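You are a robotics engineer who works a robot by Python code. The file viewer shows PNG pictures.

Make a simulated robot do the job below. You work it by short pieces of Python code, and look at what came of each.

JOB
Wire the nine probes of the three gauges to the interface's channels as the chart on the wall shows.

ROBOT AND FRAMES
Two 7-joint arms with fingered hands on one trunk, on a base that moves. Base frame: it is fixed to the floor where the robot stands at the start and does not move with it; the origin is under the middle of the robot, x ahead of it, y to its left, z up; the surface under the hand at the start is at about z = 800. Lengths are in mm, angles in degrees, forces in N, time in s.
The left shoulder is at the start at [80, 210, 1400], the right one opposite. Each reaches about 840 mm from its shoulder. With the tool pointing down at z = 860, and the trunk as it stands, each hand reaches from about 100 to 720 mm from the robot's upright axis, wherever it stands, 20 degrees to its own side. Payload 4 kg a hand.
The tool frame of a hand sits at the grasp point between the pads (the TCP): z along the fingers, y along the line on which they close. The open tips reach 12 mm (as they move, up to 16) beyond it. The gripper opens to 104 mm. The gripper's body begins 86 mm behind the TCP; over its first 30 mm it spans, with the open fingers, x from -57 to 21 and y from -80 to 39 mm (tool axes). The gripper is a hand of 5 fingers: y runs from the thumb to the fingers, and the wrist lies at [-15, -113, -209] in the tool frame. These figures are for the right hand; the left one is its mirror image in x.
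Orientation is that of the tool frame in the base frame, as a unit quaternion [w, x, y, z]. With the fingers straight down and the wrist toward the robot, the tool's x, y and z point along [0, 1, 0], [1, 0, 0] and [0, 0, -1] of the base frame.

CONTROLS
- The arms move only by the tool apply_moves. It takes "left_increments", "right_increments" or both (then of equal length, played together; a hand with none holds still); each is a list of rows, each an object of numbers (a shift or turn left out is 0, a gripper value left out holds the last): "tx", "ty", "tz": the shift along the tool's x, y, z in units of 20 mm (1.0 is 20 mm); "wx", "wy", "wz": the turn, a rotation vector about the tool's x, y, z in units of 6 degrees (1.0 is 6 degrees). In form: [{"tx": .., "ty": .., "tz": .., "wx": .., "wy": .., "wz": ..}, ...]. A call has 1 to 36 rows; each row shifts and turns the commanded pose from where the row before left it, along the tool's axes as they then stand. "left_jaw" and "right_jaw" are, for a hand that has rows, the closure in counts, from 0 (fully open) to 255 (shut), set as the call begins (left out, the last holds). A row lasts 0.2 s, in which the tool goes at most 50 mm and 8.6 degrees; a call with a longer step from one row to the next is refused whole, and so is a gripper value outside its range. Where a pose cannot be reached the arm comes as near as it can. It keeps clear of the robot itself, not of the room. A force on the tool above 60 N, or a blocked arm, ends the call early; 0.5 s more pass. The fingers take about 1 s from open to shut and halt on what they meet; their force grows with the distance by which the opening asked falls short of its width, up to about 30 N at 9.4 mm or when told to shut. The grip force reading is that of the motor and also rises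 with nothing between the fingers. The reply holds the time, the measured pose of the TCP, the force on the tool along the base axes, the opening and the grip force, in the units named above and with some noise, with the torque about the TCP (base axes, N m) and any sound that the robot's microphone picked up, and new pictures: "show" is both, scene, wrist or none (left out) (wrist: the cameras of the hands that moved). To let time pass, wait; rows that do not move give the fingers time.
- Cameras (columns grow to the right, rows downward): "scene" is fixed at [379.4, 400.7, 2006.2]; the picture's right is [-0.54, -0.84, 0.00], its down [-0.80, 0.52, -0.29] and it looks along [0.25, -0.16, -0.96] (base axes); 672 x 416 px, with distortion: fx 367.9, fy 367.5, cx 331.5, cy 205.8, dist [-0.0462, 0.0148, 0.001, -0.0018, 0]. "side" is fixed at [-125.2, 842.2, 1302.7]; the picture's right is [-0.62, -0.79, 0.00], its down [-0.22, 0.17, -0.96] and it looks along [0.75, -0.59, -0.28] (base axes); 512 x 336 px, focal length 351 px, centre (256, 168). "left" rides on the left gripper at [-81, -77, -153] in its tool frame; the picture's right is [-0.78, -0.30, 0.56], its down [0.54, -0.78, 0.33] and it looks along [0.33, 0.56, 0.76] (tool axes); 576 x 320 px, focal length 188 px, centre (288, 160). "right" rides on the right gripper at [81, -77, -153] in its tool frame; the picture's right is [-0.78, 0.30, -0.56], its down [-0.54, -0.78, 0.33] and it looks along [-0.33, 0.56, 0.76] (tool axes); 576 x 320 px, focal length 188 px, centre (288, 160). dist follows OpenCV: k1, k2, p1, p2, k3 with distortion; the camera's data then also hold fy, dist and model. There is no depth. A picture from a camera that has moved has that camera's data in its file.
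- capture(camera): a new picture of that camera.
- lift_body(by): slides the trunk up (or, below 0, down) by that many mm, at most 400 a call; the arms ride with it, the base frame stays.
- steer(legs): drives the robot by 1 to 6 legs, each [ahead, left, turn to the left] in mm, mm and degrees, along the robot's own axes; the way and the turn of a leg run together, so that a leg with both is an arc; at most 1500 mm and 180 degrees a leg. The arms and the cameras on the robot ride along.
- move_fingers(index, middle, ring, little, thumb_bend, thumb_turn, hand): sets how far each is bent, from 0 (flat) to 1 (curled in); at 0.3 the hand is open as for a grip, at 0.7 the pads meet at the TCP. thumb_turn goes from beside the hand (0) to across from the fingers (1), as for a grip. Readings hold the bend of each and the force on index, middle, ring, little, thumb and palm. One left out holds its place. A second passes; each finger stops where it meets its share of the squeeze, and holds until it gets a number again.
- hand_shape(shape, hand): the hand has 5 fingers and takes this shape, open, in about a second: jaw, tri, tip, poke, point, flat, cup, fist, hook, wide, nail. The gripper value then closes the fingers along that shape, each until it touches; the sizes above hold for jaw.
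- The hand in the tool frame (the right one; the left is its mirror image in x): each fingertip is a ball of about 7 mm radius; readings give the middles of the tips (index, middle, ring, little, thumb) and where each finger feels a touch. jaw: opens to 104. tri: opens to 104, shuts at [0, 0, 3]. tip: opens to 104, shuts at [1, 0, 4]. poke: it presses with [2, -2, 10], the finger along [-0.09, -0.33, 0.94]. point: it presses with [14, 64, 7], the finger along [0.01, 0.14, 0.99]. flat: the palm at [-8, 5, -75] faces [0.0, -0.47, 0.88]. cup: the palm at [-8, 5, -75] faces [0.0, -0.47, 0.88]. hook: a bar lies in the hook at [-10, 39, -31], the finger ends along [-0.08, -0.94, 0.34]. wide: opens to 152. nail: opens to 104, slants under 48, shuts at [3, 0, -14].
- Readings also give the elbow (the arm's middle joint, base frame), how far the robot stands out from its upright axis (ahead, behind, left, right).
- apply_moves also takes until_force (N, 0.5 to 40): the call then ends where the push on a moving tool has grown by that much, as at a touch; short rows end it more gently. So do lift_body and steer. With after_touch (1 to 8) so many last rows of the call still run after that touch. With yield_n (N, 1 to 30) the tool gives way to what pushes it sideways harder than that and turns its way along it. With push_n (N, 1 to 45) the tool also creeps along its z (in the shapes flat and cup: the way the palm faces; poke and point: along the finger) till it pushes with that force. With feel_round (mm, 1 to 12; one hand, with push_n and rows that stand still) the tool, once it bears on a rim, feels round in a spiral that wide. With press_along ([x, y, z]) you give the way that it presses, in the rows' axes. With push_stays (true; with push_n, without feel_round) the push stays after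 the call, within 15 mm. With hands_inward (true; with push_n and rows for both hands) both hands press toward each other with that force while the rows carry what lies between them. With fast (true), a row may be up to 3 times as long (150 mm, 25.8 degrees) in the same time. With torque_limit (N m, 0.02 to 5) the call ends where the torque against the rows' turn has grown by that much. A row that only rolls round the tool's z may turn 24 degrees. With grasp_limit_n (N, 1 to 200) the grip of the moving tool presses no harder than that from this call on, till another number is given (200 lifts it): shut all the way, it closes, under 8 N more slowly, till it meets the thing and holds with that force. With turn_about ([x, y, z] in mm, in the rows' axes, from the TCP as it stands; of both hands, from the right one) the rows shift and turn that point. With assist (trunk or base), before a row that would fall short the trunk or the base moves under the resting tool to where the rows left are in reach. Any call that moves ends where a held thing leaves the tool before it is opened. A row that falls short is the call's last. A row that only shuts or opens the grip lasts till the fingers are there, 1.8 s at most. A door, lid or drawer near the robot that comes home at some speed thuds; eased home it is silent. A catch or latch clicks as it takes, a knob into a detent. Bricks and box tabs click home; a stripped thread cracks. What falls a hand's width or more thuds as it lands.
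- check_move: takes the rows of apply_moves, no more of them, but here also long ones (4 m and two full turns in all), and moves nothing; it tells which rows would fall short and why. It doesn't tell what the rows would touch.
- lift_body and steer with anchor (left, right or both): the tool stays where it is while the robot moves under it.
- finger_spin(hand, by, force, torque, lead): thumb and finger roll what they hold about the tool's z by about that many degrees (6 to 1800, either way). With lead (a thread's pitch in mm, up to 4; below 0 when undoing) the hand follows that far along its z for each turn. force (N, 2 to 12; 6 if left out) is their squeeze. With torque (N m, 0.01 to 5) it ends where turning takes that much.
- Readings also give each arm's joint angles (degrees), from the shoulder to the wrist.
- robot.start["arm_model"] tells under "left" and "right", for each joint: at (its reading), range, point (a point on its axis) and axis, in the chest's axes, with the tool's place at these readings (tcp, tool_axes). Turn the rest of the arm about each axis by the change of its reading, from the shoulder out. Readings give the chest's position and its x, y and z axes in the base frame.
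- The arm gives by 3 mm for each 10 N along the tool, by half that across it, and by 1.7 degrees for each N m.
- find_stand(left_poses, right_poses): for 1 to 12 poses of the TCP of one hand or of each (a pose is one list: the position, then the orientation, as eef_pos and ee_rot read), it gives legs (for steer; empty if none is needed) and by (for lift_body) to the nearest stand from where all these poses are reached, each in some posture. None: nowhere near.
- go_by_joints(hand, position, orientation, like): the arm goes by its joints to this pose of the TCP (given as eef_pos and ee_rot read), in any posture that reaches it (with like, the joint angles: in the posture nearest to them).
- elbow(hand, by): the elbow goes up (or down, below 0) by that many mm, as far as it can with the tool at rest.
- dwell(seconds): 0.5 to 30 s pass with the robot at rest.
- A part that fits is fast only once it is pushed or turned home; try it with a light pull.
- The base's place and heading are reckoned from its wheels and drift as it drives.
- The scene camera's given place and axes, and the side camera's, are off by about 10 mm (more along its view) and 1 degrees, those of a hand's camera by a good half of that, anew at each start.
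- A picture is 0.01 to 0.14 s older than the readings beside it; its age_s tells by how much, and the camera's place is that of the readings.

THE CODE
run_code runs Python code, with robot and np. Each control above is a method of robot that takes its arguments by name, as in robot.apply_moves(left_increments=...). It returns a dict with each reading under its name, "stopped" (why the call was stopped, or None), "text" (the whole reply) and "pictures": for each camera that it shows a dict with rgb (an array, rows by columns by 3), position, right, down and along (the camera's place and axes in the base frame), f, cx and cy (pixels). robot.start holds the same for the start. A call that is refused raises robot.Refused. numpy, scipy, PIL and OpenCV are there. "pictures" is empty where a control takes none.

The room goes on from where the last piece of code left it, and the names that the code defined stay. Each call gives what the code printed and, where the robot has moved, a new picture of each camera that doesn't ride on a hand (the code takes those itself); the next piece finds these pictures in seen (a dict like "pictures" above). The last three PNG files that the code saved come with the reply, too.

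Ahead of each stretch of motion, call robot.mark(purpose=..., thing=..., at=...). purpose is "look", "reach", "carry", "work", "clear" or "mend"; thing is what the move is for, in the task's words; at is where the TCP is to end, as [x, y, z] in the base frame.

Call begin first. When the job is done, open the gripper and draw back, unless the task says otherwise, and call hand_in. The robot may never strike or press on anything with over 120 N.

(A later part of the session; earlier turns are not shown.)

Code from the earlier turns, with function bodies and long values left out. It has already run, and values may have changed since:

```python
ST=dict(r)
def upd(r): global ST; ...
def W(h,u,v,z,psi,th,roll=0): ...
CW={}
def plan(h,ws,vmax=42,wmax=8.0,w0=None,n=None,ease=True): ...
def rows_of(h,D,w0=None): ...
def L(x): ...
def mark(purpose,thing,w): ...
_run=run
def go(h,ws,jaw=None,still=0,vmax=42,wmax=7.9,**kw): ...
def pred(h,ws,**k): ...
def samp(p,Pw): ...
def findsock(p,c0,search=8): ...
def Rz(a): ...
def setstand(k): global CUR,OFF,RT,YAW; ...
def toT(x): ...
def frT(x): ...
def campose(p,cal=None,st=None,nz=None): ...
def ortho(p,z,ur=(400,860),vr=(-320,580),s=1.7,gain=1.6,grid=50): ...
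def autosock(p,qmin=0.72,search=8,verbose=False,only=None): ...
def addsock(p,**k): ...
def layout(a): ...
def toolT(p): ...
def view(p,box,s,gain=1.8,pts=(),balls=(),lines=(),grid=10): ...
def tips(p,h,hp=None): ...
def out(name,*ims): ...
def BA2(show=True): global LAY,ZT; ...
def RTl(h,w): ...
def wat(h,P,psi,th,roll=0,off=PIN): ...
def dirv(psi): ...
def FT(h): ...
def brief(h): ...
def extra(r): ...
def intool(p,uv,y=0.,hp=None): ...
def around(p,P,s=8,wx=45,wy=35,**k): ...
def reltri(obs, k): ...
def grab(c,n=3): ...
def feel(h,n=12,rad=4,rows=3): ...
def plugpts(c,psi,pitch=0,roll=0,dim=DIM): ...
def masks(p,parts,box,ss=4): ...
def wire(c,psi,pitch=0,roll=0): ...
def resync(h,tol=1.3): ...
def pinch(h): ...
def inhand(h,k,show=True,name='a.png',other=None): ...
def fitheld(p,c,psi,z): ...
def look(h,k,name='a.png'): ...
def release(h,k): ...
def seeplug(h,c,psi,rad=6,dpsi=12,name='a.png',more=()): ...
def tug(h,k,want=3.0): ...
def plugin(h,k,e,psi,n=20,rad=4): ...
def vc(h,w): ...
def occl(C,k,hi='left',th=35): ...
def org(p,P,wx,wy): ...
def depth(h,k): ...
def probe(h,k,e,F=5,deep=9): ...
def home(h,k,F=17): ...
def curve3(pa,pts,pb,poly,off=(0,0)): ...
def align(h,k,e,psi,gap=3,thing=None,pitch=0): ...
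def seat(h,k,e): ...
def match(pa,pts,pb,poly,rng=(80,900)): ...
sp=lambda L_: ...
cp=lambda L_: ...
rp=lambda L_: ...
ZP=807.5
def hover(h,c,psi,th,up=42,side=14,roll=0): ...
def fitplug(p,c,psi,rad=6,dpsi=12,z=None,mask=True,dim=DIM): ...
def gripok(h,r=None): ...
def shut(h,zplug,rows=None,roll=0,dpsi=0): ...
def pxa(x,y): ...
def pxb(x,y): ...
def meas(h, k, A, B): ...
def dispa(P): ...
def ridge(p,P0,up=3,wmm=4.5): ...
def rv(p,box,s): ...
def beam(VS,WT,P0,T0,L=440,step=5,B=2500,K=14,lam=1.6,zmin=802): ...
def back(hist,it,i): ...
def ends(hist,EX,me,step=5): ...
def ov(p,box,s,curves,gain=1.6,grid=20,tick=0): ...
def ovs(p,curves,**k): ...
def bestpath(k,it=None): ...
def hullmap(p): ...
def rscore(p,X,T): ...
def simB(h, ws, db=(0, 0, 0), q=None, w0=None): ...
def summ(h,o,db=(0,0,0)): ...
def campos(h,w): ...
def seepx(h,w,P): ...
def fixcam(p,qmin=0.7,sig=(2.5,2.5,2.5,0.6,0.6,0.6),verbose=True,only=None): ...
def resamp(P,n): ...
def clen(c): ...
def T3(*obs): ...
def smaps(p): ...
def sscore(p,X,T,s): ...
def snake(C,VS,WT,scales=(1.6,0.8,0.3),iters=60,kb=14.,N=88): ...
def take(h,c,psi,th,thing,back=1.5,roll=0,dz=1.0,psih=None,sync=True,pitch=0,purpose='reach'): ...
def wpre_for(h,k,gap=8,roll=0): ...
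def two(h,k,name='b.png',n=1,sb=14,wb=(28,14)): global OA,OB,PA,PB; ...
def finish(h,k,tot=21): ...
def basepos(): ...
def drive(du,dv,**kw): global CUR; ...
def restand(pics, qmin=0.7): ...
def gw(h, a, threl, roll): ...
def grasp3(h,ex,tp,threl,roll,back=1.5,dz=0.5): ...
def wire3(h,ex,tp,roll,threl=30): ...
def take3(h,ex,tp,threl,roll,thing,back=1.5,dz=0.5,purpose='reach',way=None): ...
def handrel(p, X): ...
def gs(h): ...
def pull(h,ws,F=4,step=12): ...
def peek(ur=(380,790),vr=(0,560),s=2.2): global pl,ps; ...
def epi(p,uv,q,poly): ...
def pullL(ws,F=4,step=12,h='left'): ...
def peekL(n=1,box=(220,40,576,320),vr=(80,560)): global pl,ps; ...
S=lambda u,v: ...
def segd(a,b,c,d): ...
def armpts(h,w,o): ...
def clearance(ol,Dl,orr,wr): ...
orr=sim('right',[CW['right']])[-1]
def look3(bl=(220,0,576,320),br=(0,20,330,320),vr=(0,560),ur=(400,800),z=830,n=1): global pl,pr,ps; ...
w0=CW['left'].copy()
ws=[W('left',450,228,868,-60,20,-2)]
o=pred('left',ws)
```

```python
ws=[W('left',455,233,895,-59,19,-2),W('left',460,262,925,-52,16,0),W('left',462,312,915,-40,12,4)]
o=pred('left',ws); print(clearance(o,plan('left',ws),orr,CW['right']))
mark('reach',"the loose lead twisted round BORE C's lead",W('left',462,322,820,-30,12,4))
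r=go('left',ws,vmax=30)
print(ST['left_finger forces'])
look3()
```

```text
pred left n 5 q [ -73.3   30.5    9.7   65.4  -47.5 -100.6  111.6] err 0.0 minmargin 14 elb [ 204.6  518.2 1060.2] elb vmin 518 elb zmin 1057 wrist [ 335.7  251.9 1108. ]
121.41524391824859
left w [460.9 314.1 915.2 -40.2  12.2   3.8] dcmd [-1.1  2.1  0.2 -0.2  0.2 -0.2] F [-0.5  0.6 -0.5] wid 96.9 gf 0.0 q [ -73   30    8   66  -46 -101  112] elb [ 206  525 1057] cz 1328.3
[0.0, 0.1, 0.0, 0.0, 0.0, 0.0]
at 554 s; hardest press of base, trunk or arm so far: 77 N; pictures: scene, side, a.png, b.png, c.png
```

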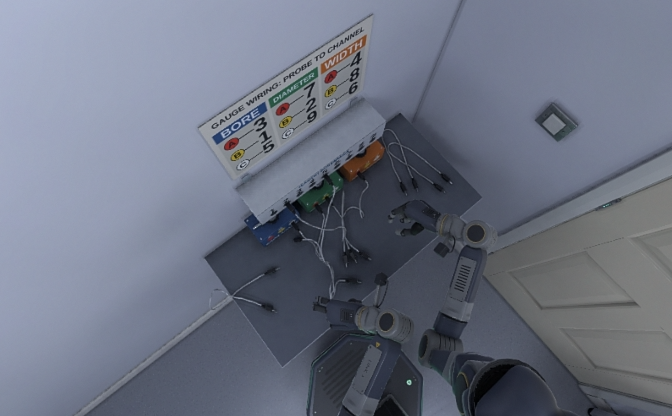

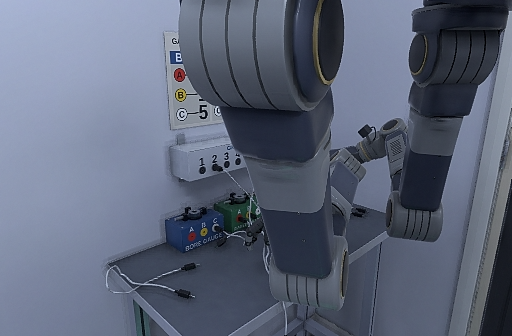

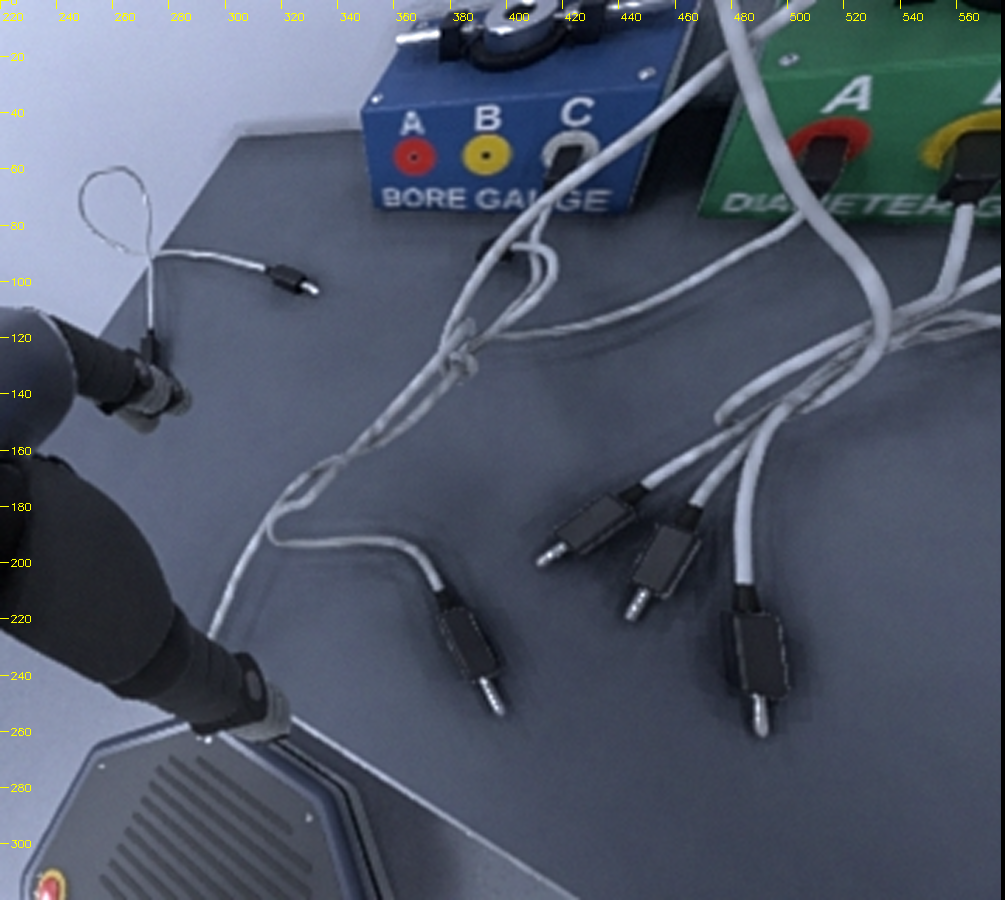

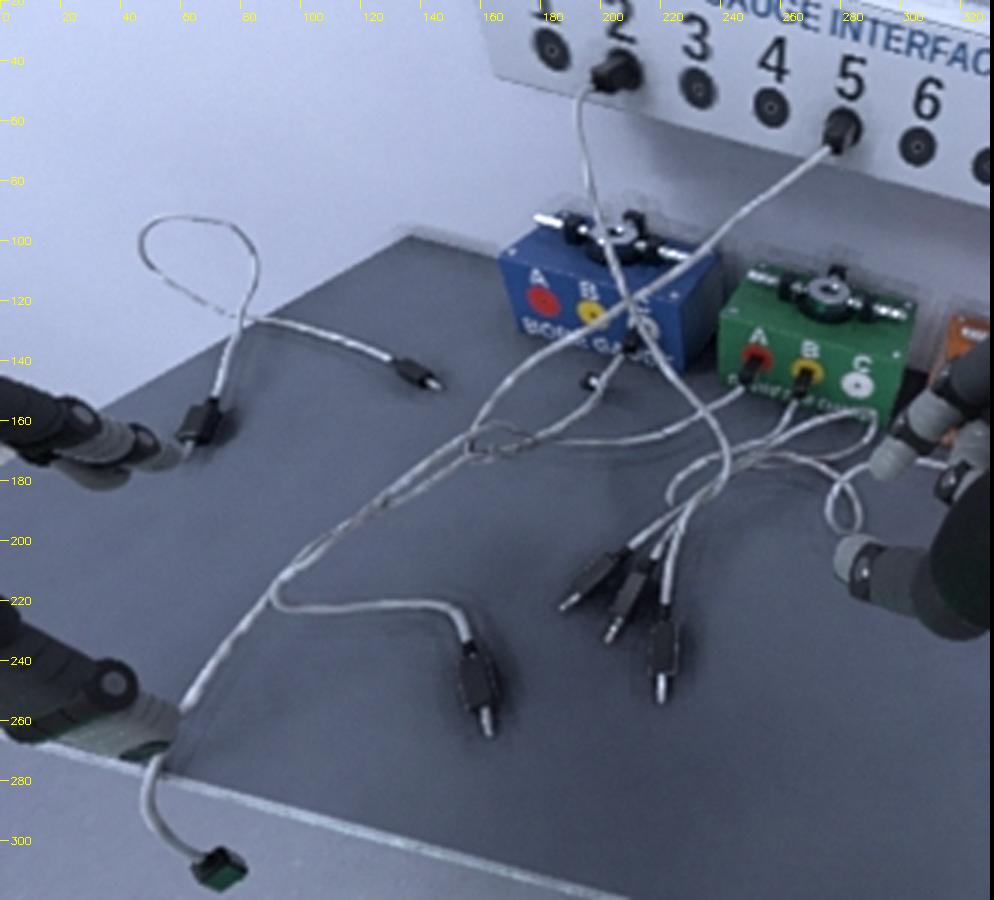

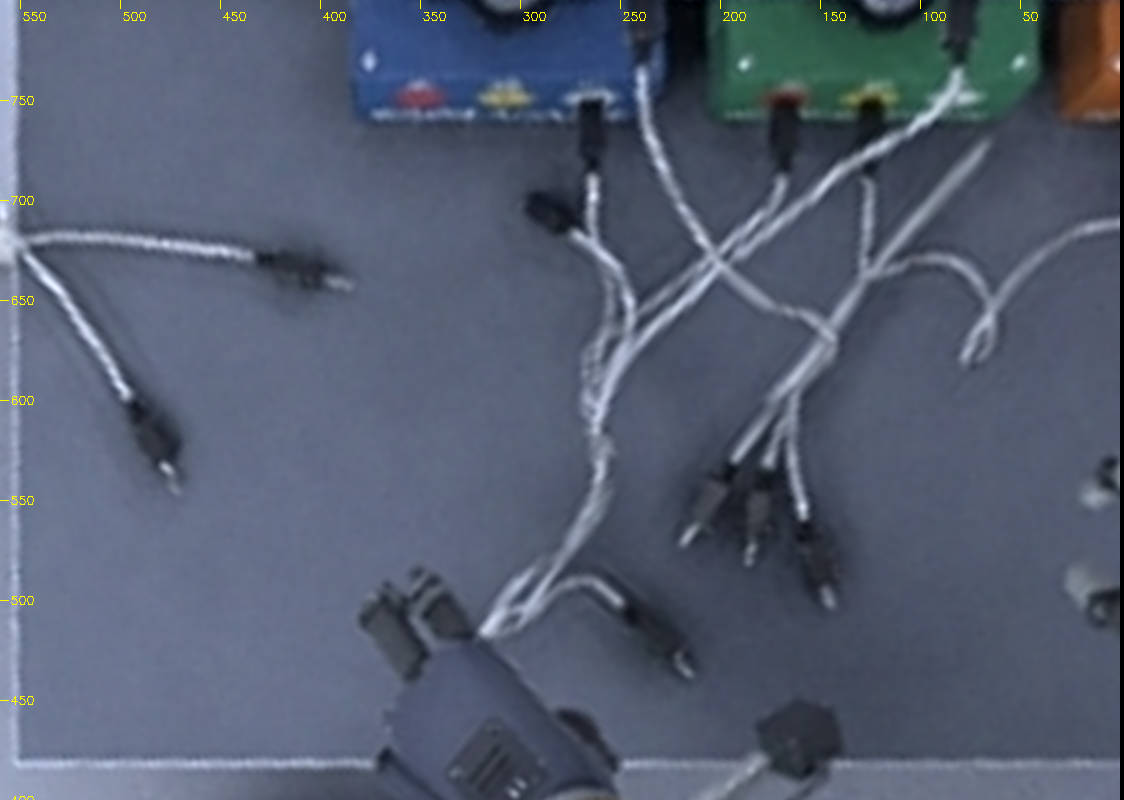

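```python
pl=grab('left',3); pr=grab('right',3); ps=grab('scene',3); fixcam(pl); fixcam(pr)
out('a.png',view(pl,(285,105,405,235),8,gain=1.7,grid=10))
out('b.png',view(pr,(55,150,195,265),8,gain=1.7,grid=10))
tailR=[(100,203),(92,215),(82,226),(70,243),(62,256),(52,272),(49,285)]
for uv in [(319,180),(312,190),(304,205),(296,224)]:
    print(uv,epi(pl,uv,pr,tailR))
T3((pl,(317,191)),(pr,(92,220)))
T3((pl,(326,178)),(pr,(103,206)))
T3((pl,(384,131)),(pr,(160,172)))
T3((pl,(360,193)),(pr,(147,222)))
print(fitplug(pl,np.array([478,228,ZP]),-140,8,20))
```

```text
left 2 nz [ 0.4  0.2 -0.3 -0.   0.2  0.1] rms 0.03
right 10 nz [ 0.8  0.5 -0.9  0.1  0.   0. ] rms 0.09
(319, 180) (array([493.9, 313. , 862.3]), 0.1)
(312, 190) (array([481.5, 320.6, 850.2]), 0.2)
(304, 205) (array([461.2, 326. , 838.7]), 0.1)
(296, 224) (array([435.2, 332.7, 818.2]), 0.2)
[481.9 312.1 854.3] [np.float64(0.1), np.float64(0.1)]
[497.4 302.9 870. ] [np.float64(0.2), np.float64(0.2)]
[562.5 261.1 888.5] [np.float64(0.8), np.float64(0.5)]
[514.5 275.1 805.8] [np.float64(0.1), np.float64(0.1)]
(array([486.1, 229.7, 807.5]), -129.57973312270235, {'score': 0.97, 'vis': 1.0})
at 561 s; hardest press of base, trunk or arm so far: 77 N; pictures: a.png, b.png
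```

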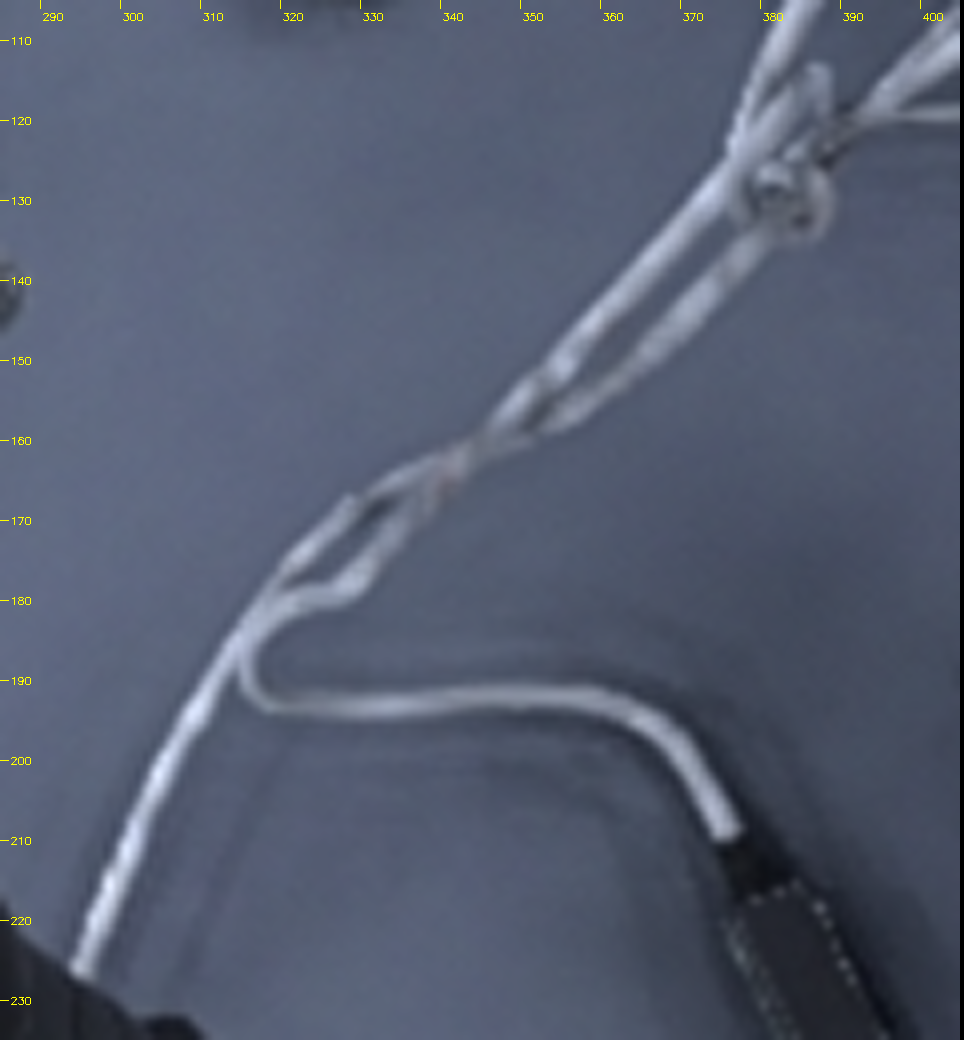

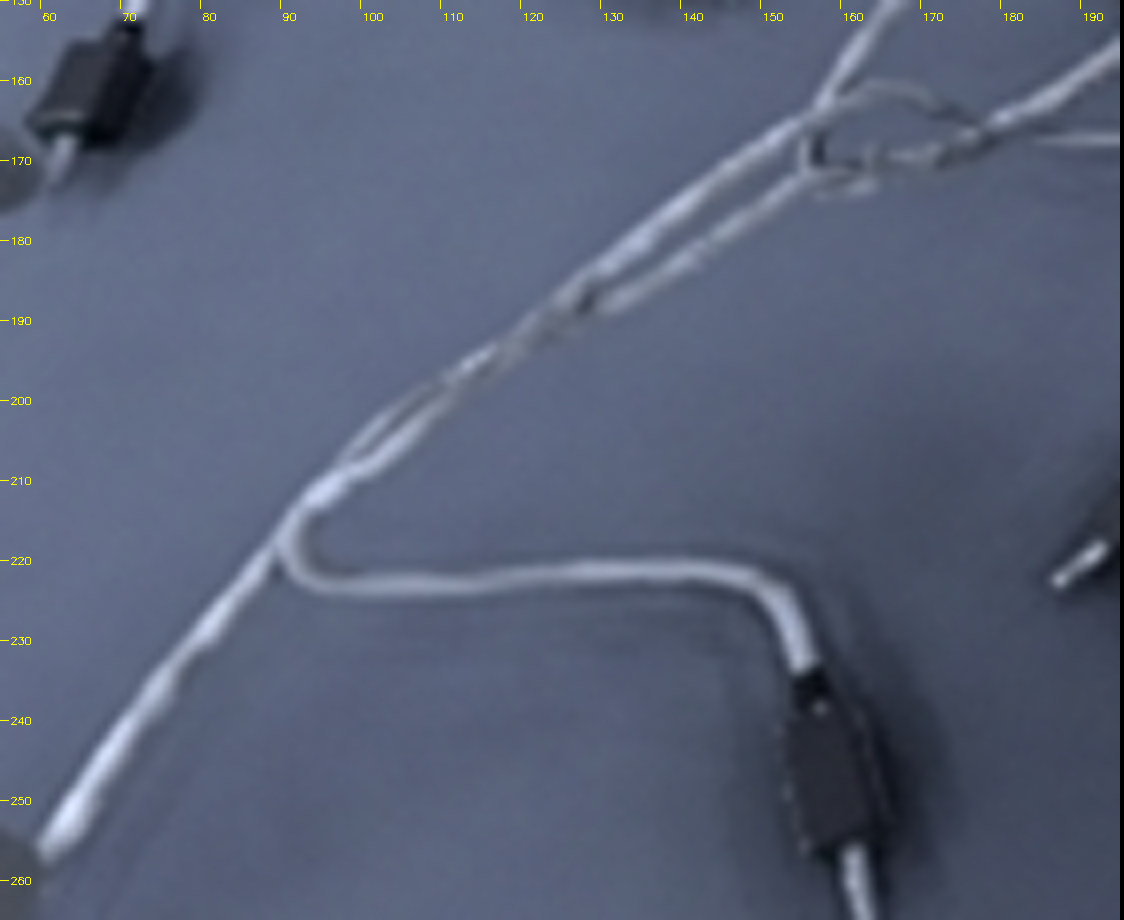

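```python
wr=W('left',450,329,821,-38,24,2)
ws=[W('left',449,326,860,-39,20,3),wr]
o=pred('left',ws); print(clearance(o,plan('left',ws),orr,CW['right']))
for end in [W('left',380,760,930,-68,0,-15),W('left',420,790,930,-72,10,-5),W('left',400,775,900,-70,10,-10)]:
    w2=ws+[W('left',452,380,845,-45,22,2),W('left',450,480,880,-58,18,0),W('left',430,620,900,-66,12,-5),end]
    o=pred('left',w2)
print(robot.check_move(left_increments=rows_of('left',plan('left',w2)))['text'])
```

```text
pred left n 4 q [-74.1  18.9   6.   60.5 -47.  -84.5 135. ] err 0.0 minmargin 17 elb [ 188.2  572.7 1038.6] elb vmin 535 elb zmin 1039 wrist [ 298.4  295.3 1001.9]
132.09578445633312
 pred left n 15 q [-46.3 -34.7  56.6 123.   20.6 -80.3  22.6] err 0.0 minmargin 17 elb [  31.6  766.1 1088.7] elb vmin 538 elb zmin 1029 wrist [ 323.   753.1 1161.4]
 pred left n 15 q [-45.9 -39.4  63.4 115.5  38.  -61.3  12.6] err 0.0 minmargin 17 elb [  17.3  776.8 1103.2] elb vmin 539 elb zmin 1029 wrist [ 313.7  809.2 1142.5]
 pred left n 15 q [-43.7 -39.7  56.8 113.9  34.3 -61.1  17.2] err 0.0 minmargin 17 elb [  11.4  773.7 1105.6] elb vmin 538 elb zmin 1029 wrist [ 310.8  796.9 1120. ]
every row is in reach
left fingertips at the last pose, as now bent (base frame): [[365.0, 826.0, 885.0], [358.0, 841.0, 882.0], [297.0, 842.0, 947.0], [292.0, 853.0, 953.0], [257.0, 785.0, 907.0]]
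at 564 s; hardest press of base, trunk or arm so far: 77 N; pictures: scene, side
```

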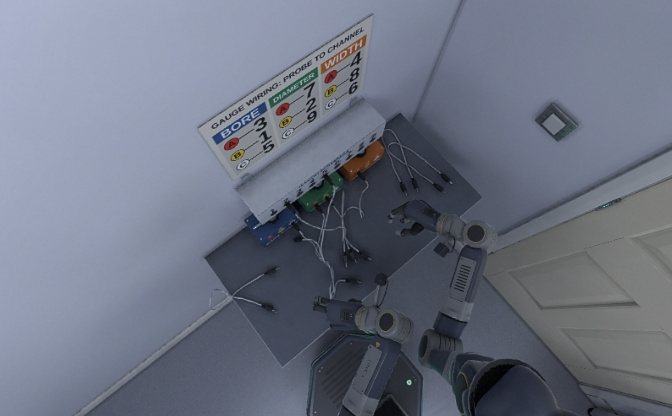

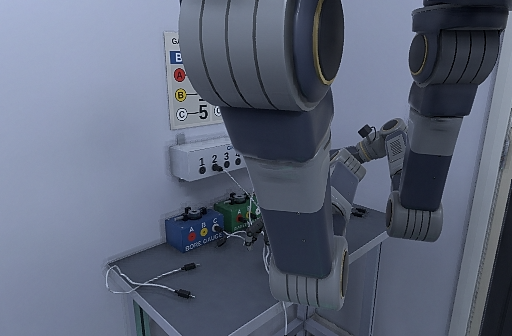

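```python
mark('reach',"the loose lead twisted round BORE C's lead",wr)
r=_run('left',plan('left',[W('left',447,324,862,-39,20,3),wr],vmax=25),jaw=120)
p1=grab('left',1)
r=upd(robot.apply_moves(left_increments=[dict(tx=0.)]*3,left_jaw=255)); extra(r); brief('left'); print(ST['left_finger forces'],r.get('left_touch'))
pl=grab('left',1); pr=grab('right',1)
out('a.png',view(p1,(220,100,400,300),4,gain=1.7,grid=0),view(pl,(220,100,400,300),4,gain=1.7,grid=0))
out('b.png',view(pr,(0,150,200,320),5,gain=1.7,grid=0))
```

```text
left w [450.5 332.7 822.5 -38.1  24.1   1.9] dcmd [ 0.5  3.7  1.5 -0.1  0.1 -0.1] F [ 0.  -0.6  0.2] wid 52.2 gf 0.1 q [-75  18   6  62 -47 -85 135] elb [ 188  577 1036] cz 1328.3
left w [450.4 332.5 822.6 -38.1  24.1   1.9] dcmd [ 0.4  3.5  1.6 -0.1  0.1 -0.1] F [ 0.2  0.5 -0.2] wid 0.2 gf 30.7 q [-75  18   6  61 -47 -85 135] elb [ 190  578 1038] cz 1328.3
[0.0, 0.0, 0.0, 0.1, 0.0, 0.1] None
at 570 s; hardest press of base, trunk or arm so far: 77 N; pictures: scene, side, a.png, b.png
```

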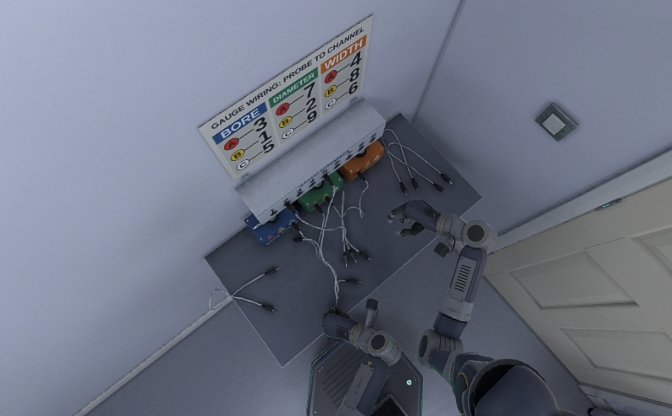

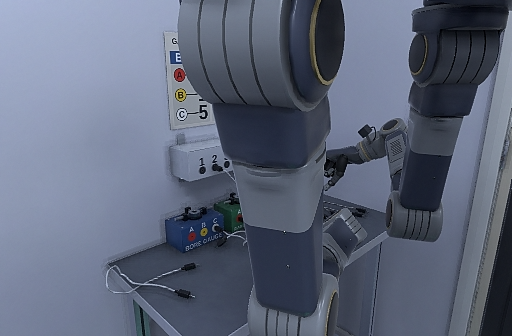

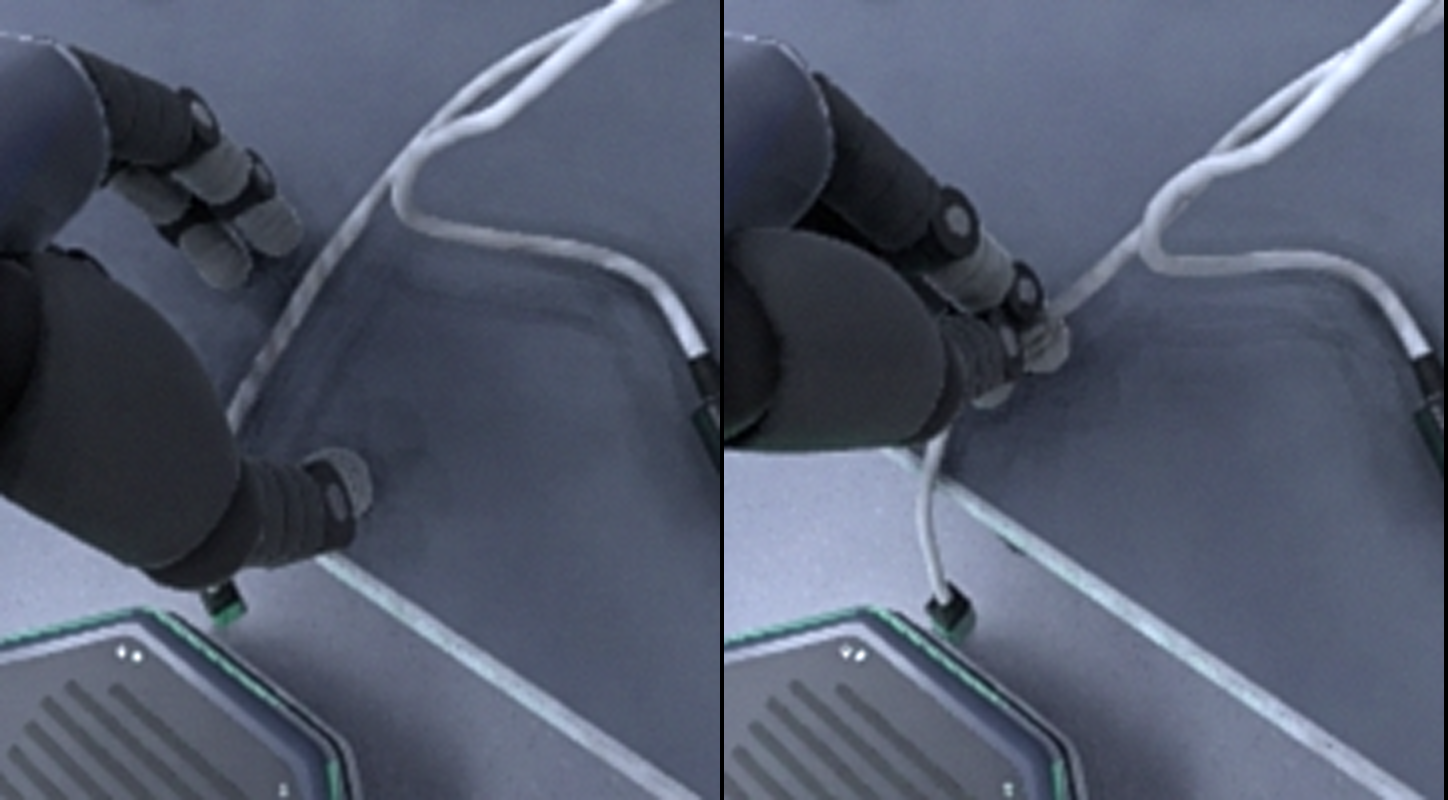

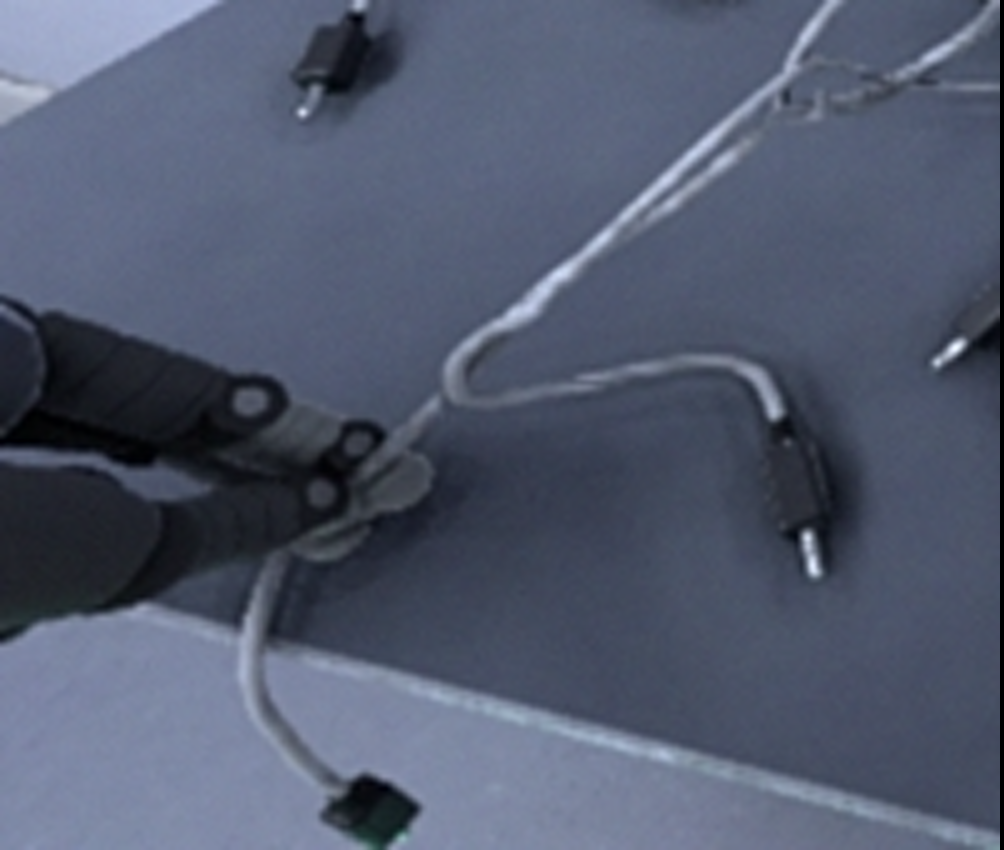

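```python
mark('mend',"slide the loose lead out of the twist",W('left',420,640,900,-66,12,-5))
r=pullL([W('left',444,385,842,-46,22,2),W('left',434,450,872,-56,18,0),W('left',428,500,885,-60,16,-1)],F=4,step=12)
look3(bl=(220,0,576,320),br=(0,60,260,320),vr=(150,700))
```

```text
> stopped in row 13 (left hand): the force on the tool changed by as much as was asked; the commanded pose now lies on the row's line, as far along as the tool got
left w [431.2 457.5 873.1 -56.7  17.6  -0.3] dcmd [0. 0. 0. 0. 0. 0.] F [0.4 0.3 0.4] wid 0.2 gf 30.2 q [-72 -10  12 102 -36 -80 102] elb [ 141  718 1037] cz 1328.9
[0.0, 0.0, 0.0, 0.0, 0.0, 0.0] None
at 577 s; hardest press of base, trunk or arm so far: 77 N; pictures: scene, side, a.png, b.png, c.png
```

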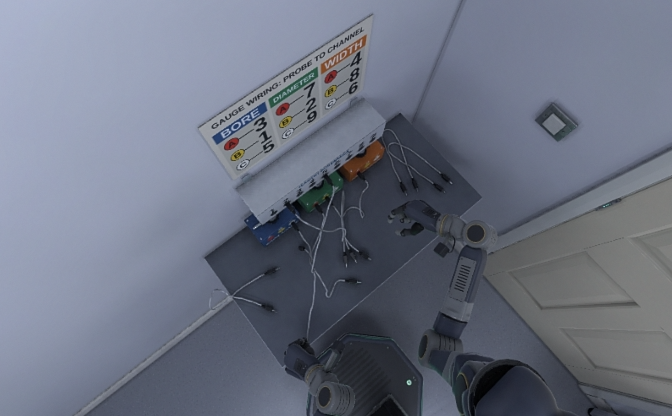

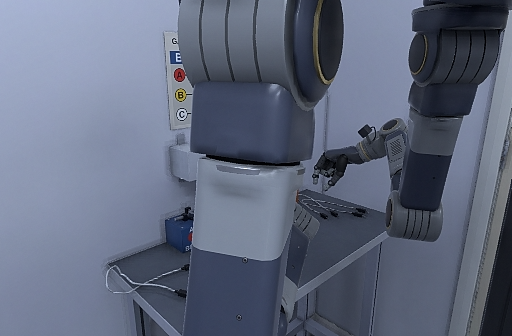

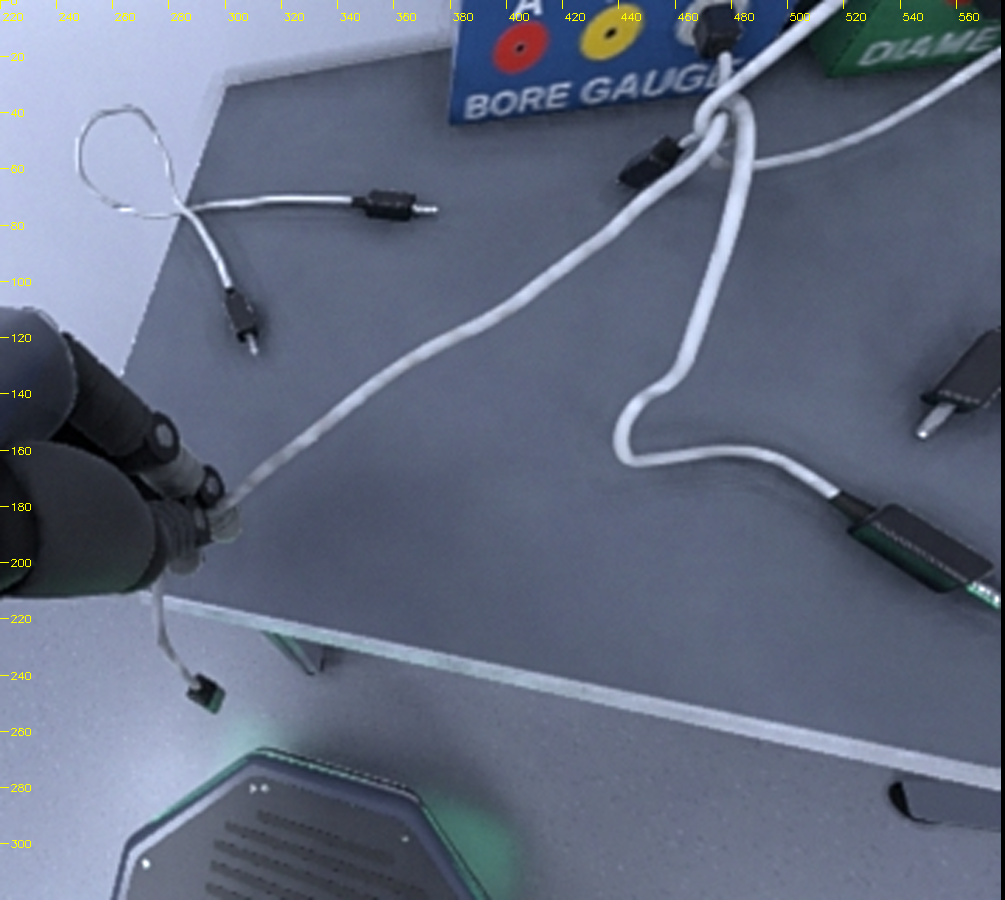

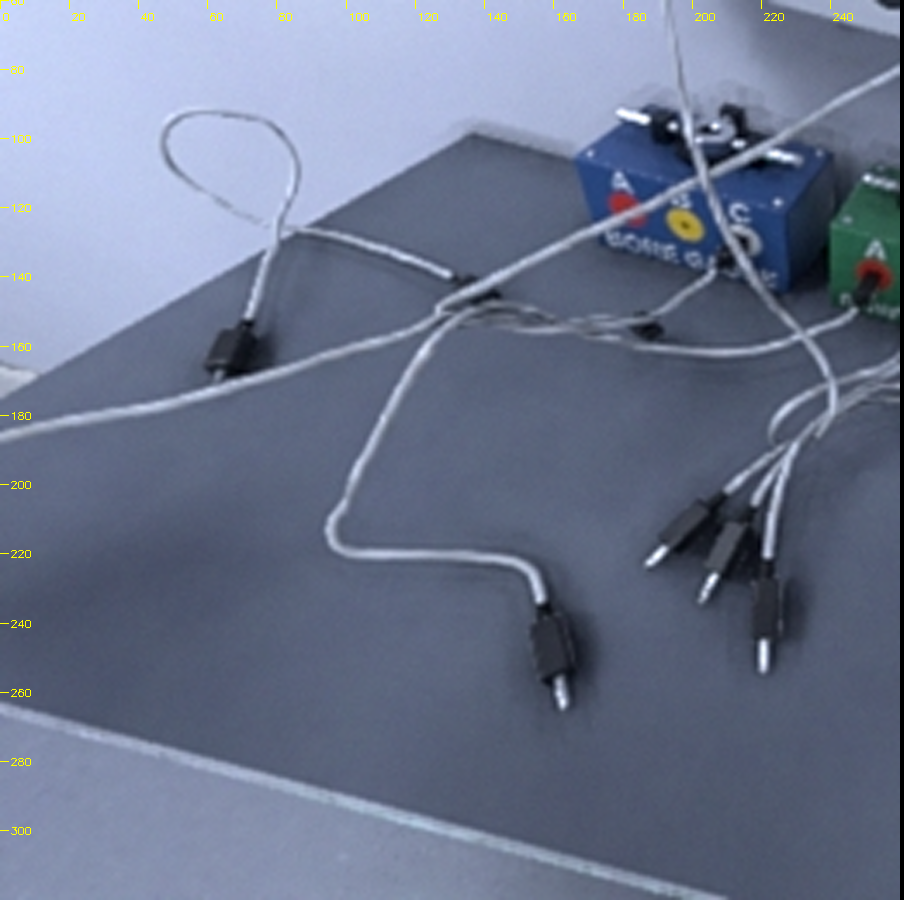

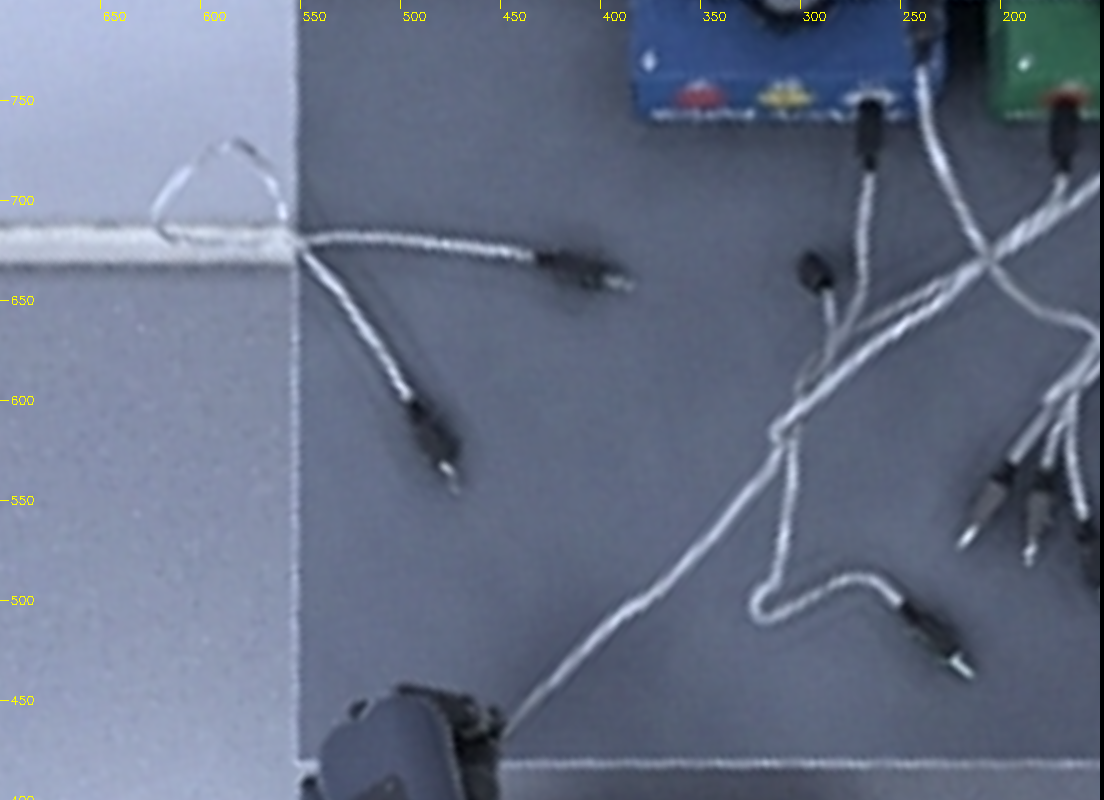

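```python
r=pullL([W('left',420,510,888,-60,16,-1),W('left',412,570,900,-63,14,-4)],F=5,step=12)
look3(bl=(220,0,576,320),br=(0,60,260,320),vr=(150,700))
```

```text
left w [414.2 571.4 899.3 -63.   14.2  -4. ] dcmd [ 2.2  1.4 -0.7  0.   0.2 -0. ] F [ 1.3 -0.2  0.2] wid 0.2 gf 29.8 q [-67 -32  23 120 -18 -70  84] elb [  93  808 1086] cz 1330.1
[0.0, 0.0, 0.1, 0.0, 0.1, 0.0] None
at 583 s; hardest press of base, trunk or arm so far: 77 N; pictures: scene, side, a.png, b.png, c.png
```

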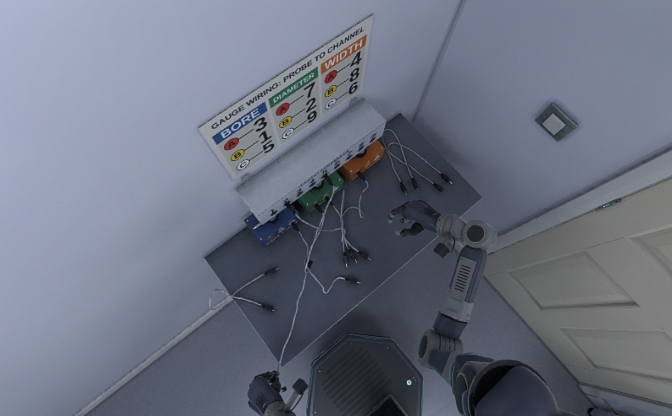

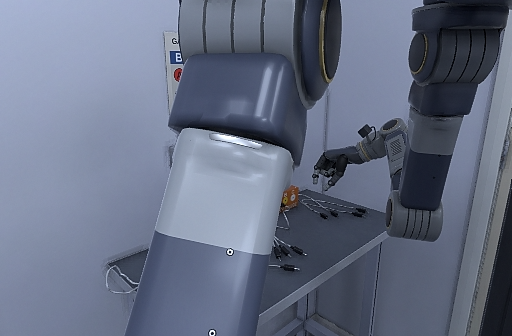

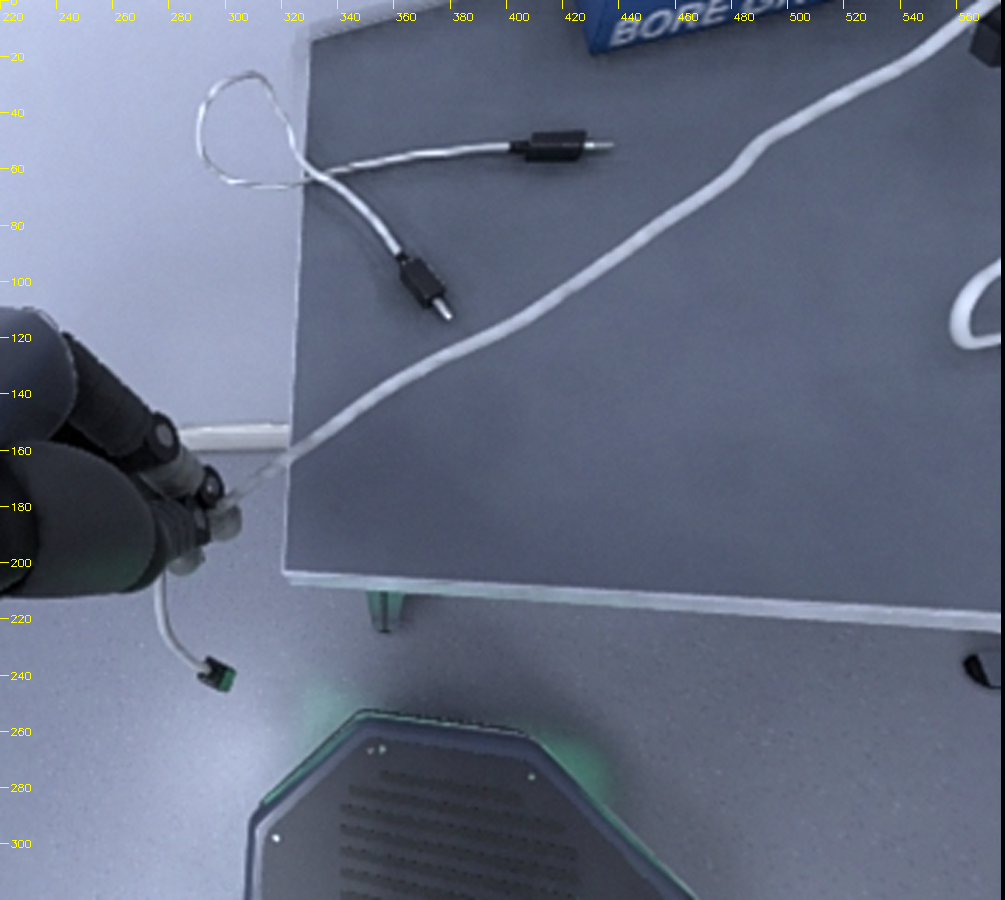

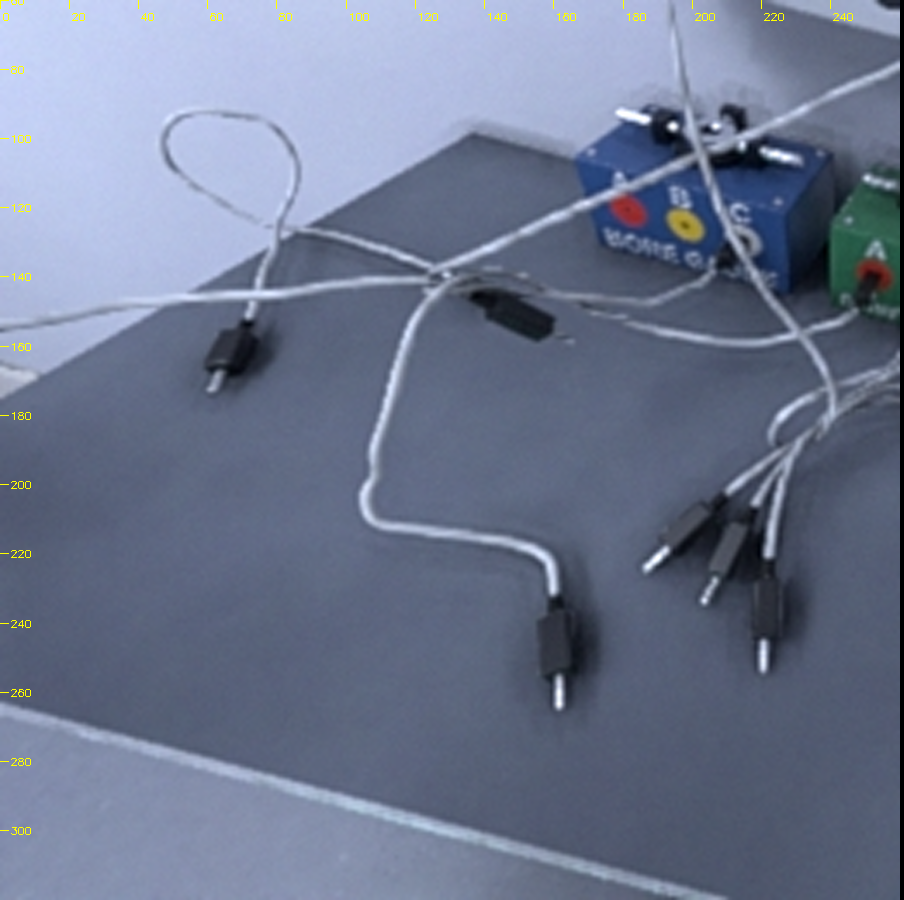

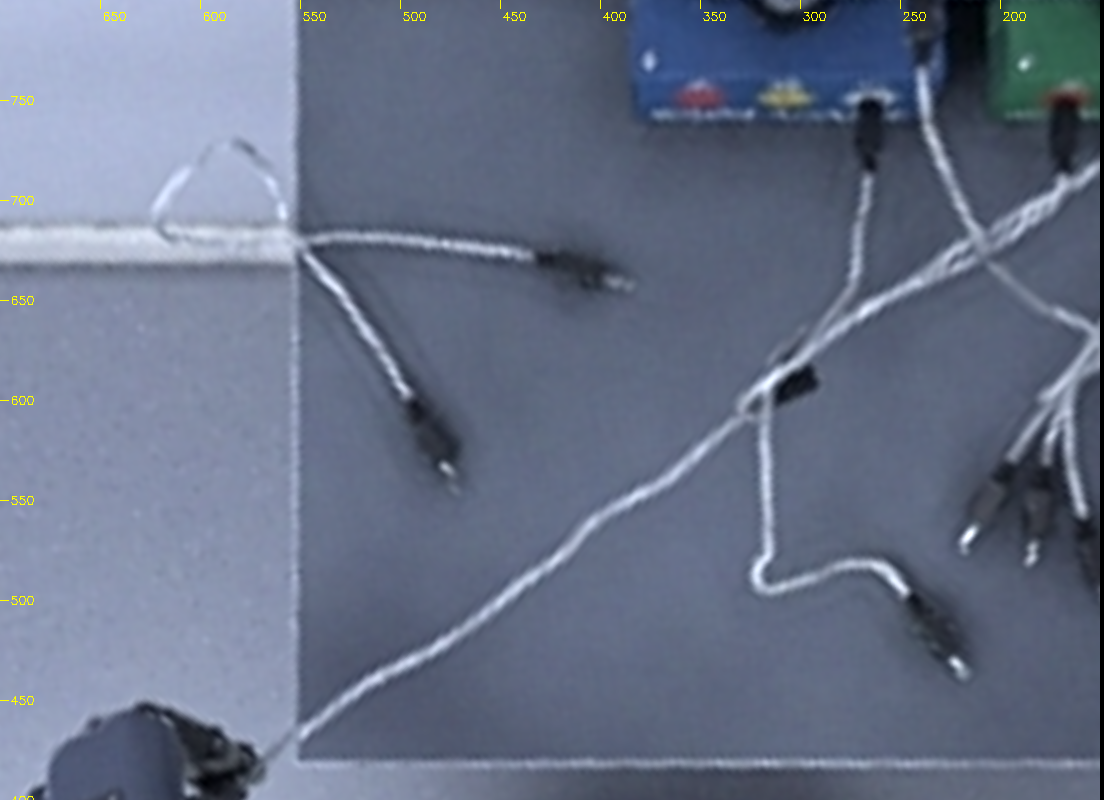

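```python
r=pullL([W('left',405,640,915,-66,12,-6)],F=4.5,step=10)
look3(bl=(220,0,576,320),br=(0,60,260,320),vr=(150,700))
```

```text
> heard: thud
left w [407.6 640.8 913.  -65.8  12.1  -6. ] dcmd [ 2.6  0.8 -2.   0.2  0.1 -0. ] F [-0.3  0.   0.5] wid 0.2 gf 29.8 q [-66 -45  34 125  -2 -64  74] elb [  67  849 1125] cz 1329.4
[0.0, 0.1, 0.0, 0.1, 0.1, 0.1] None
at 587 s; hardest press of base, trunk or arm so far: 77 N; pictures: scene, side, a.png, b.png, c.png
```

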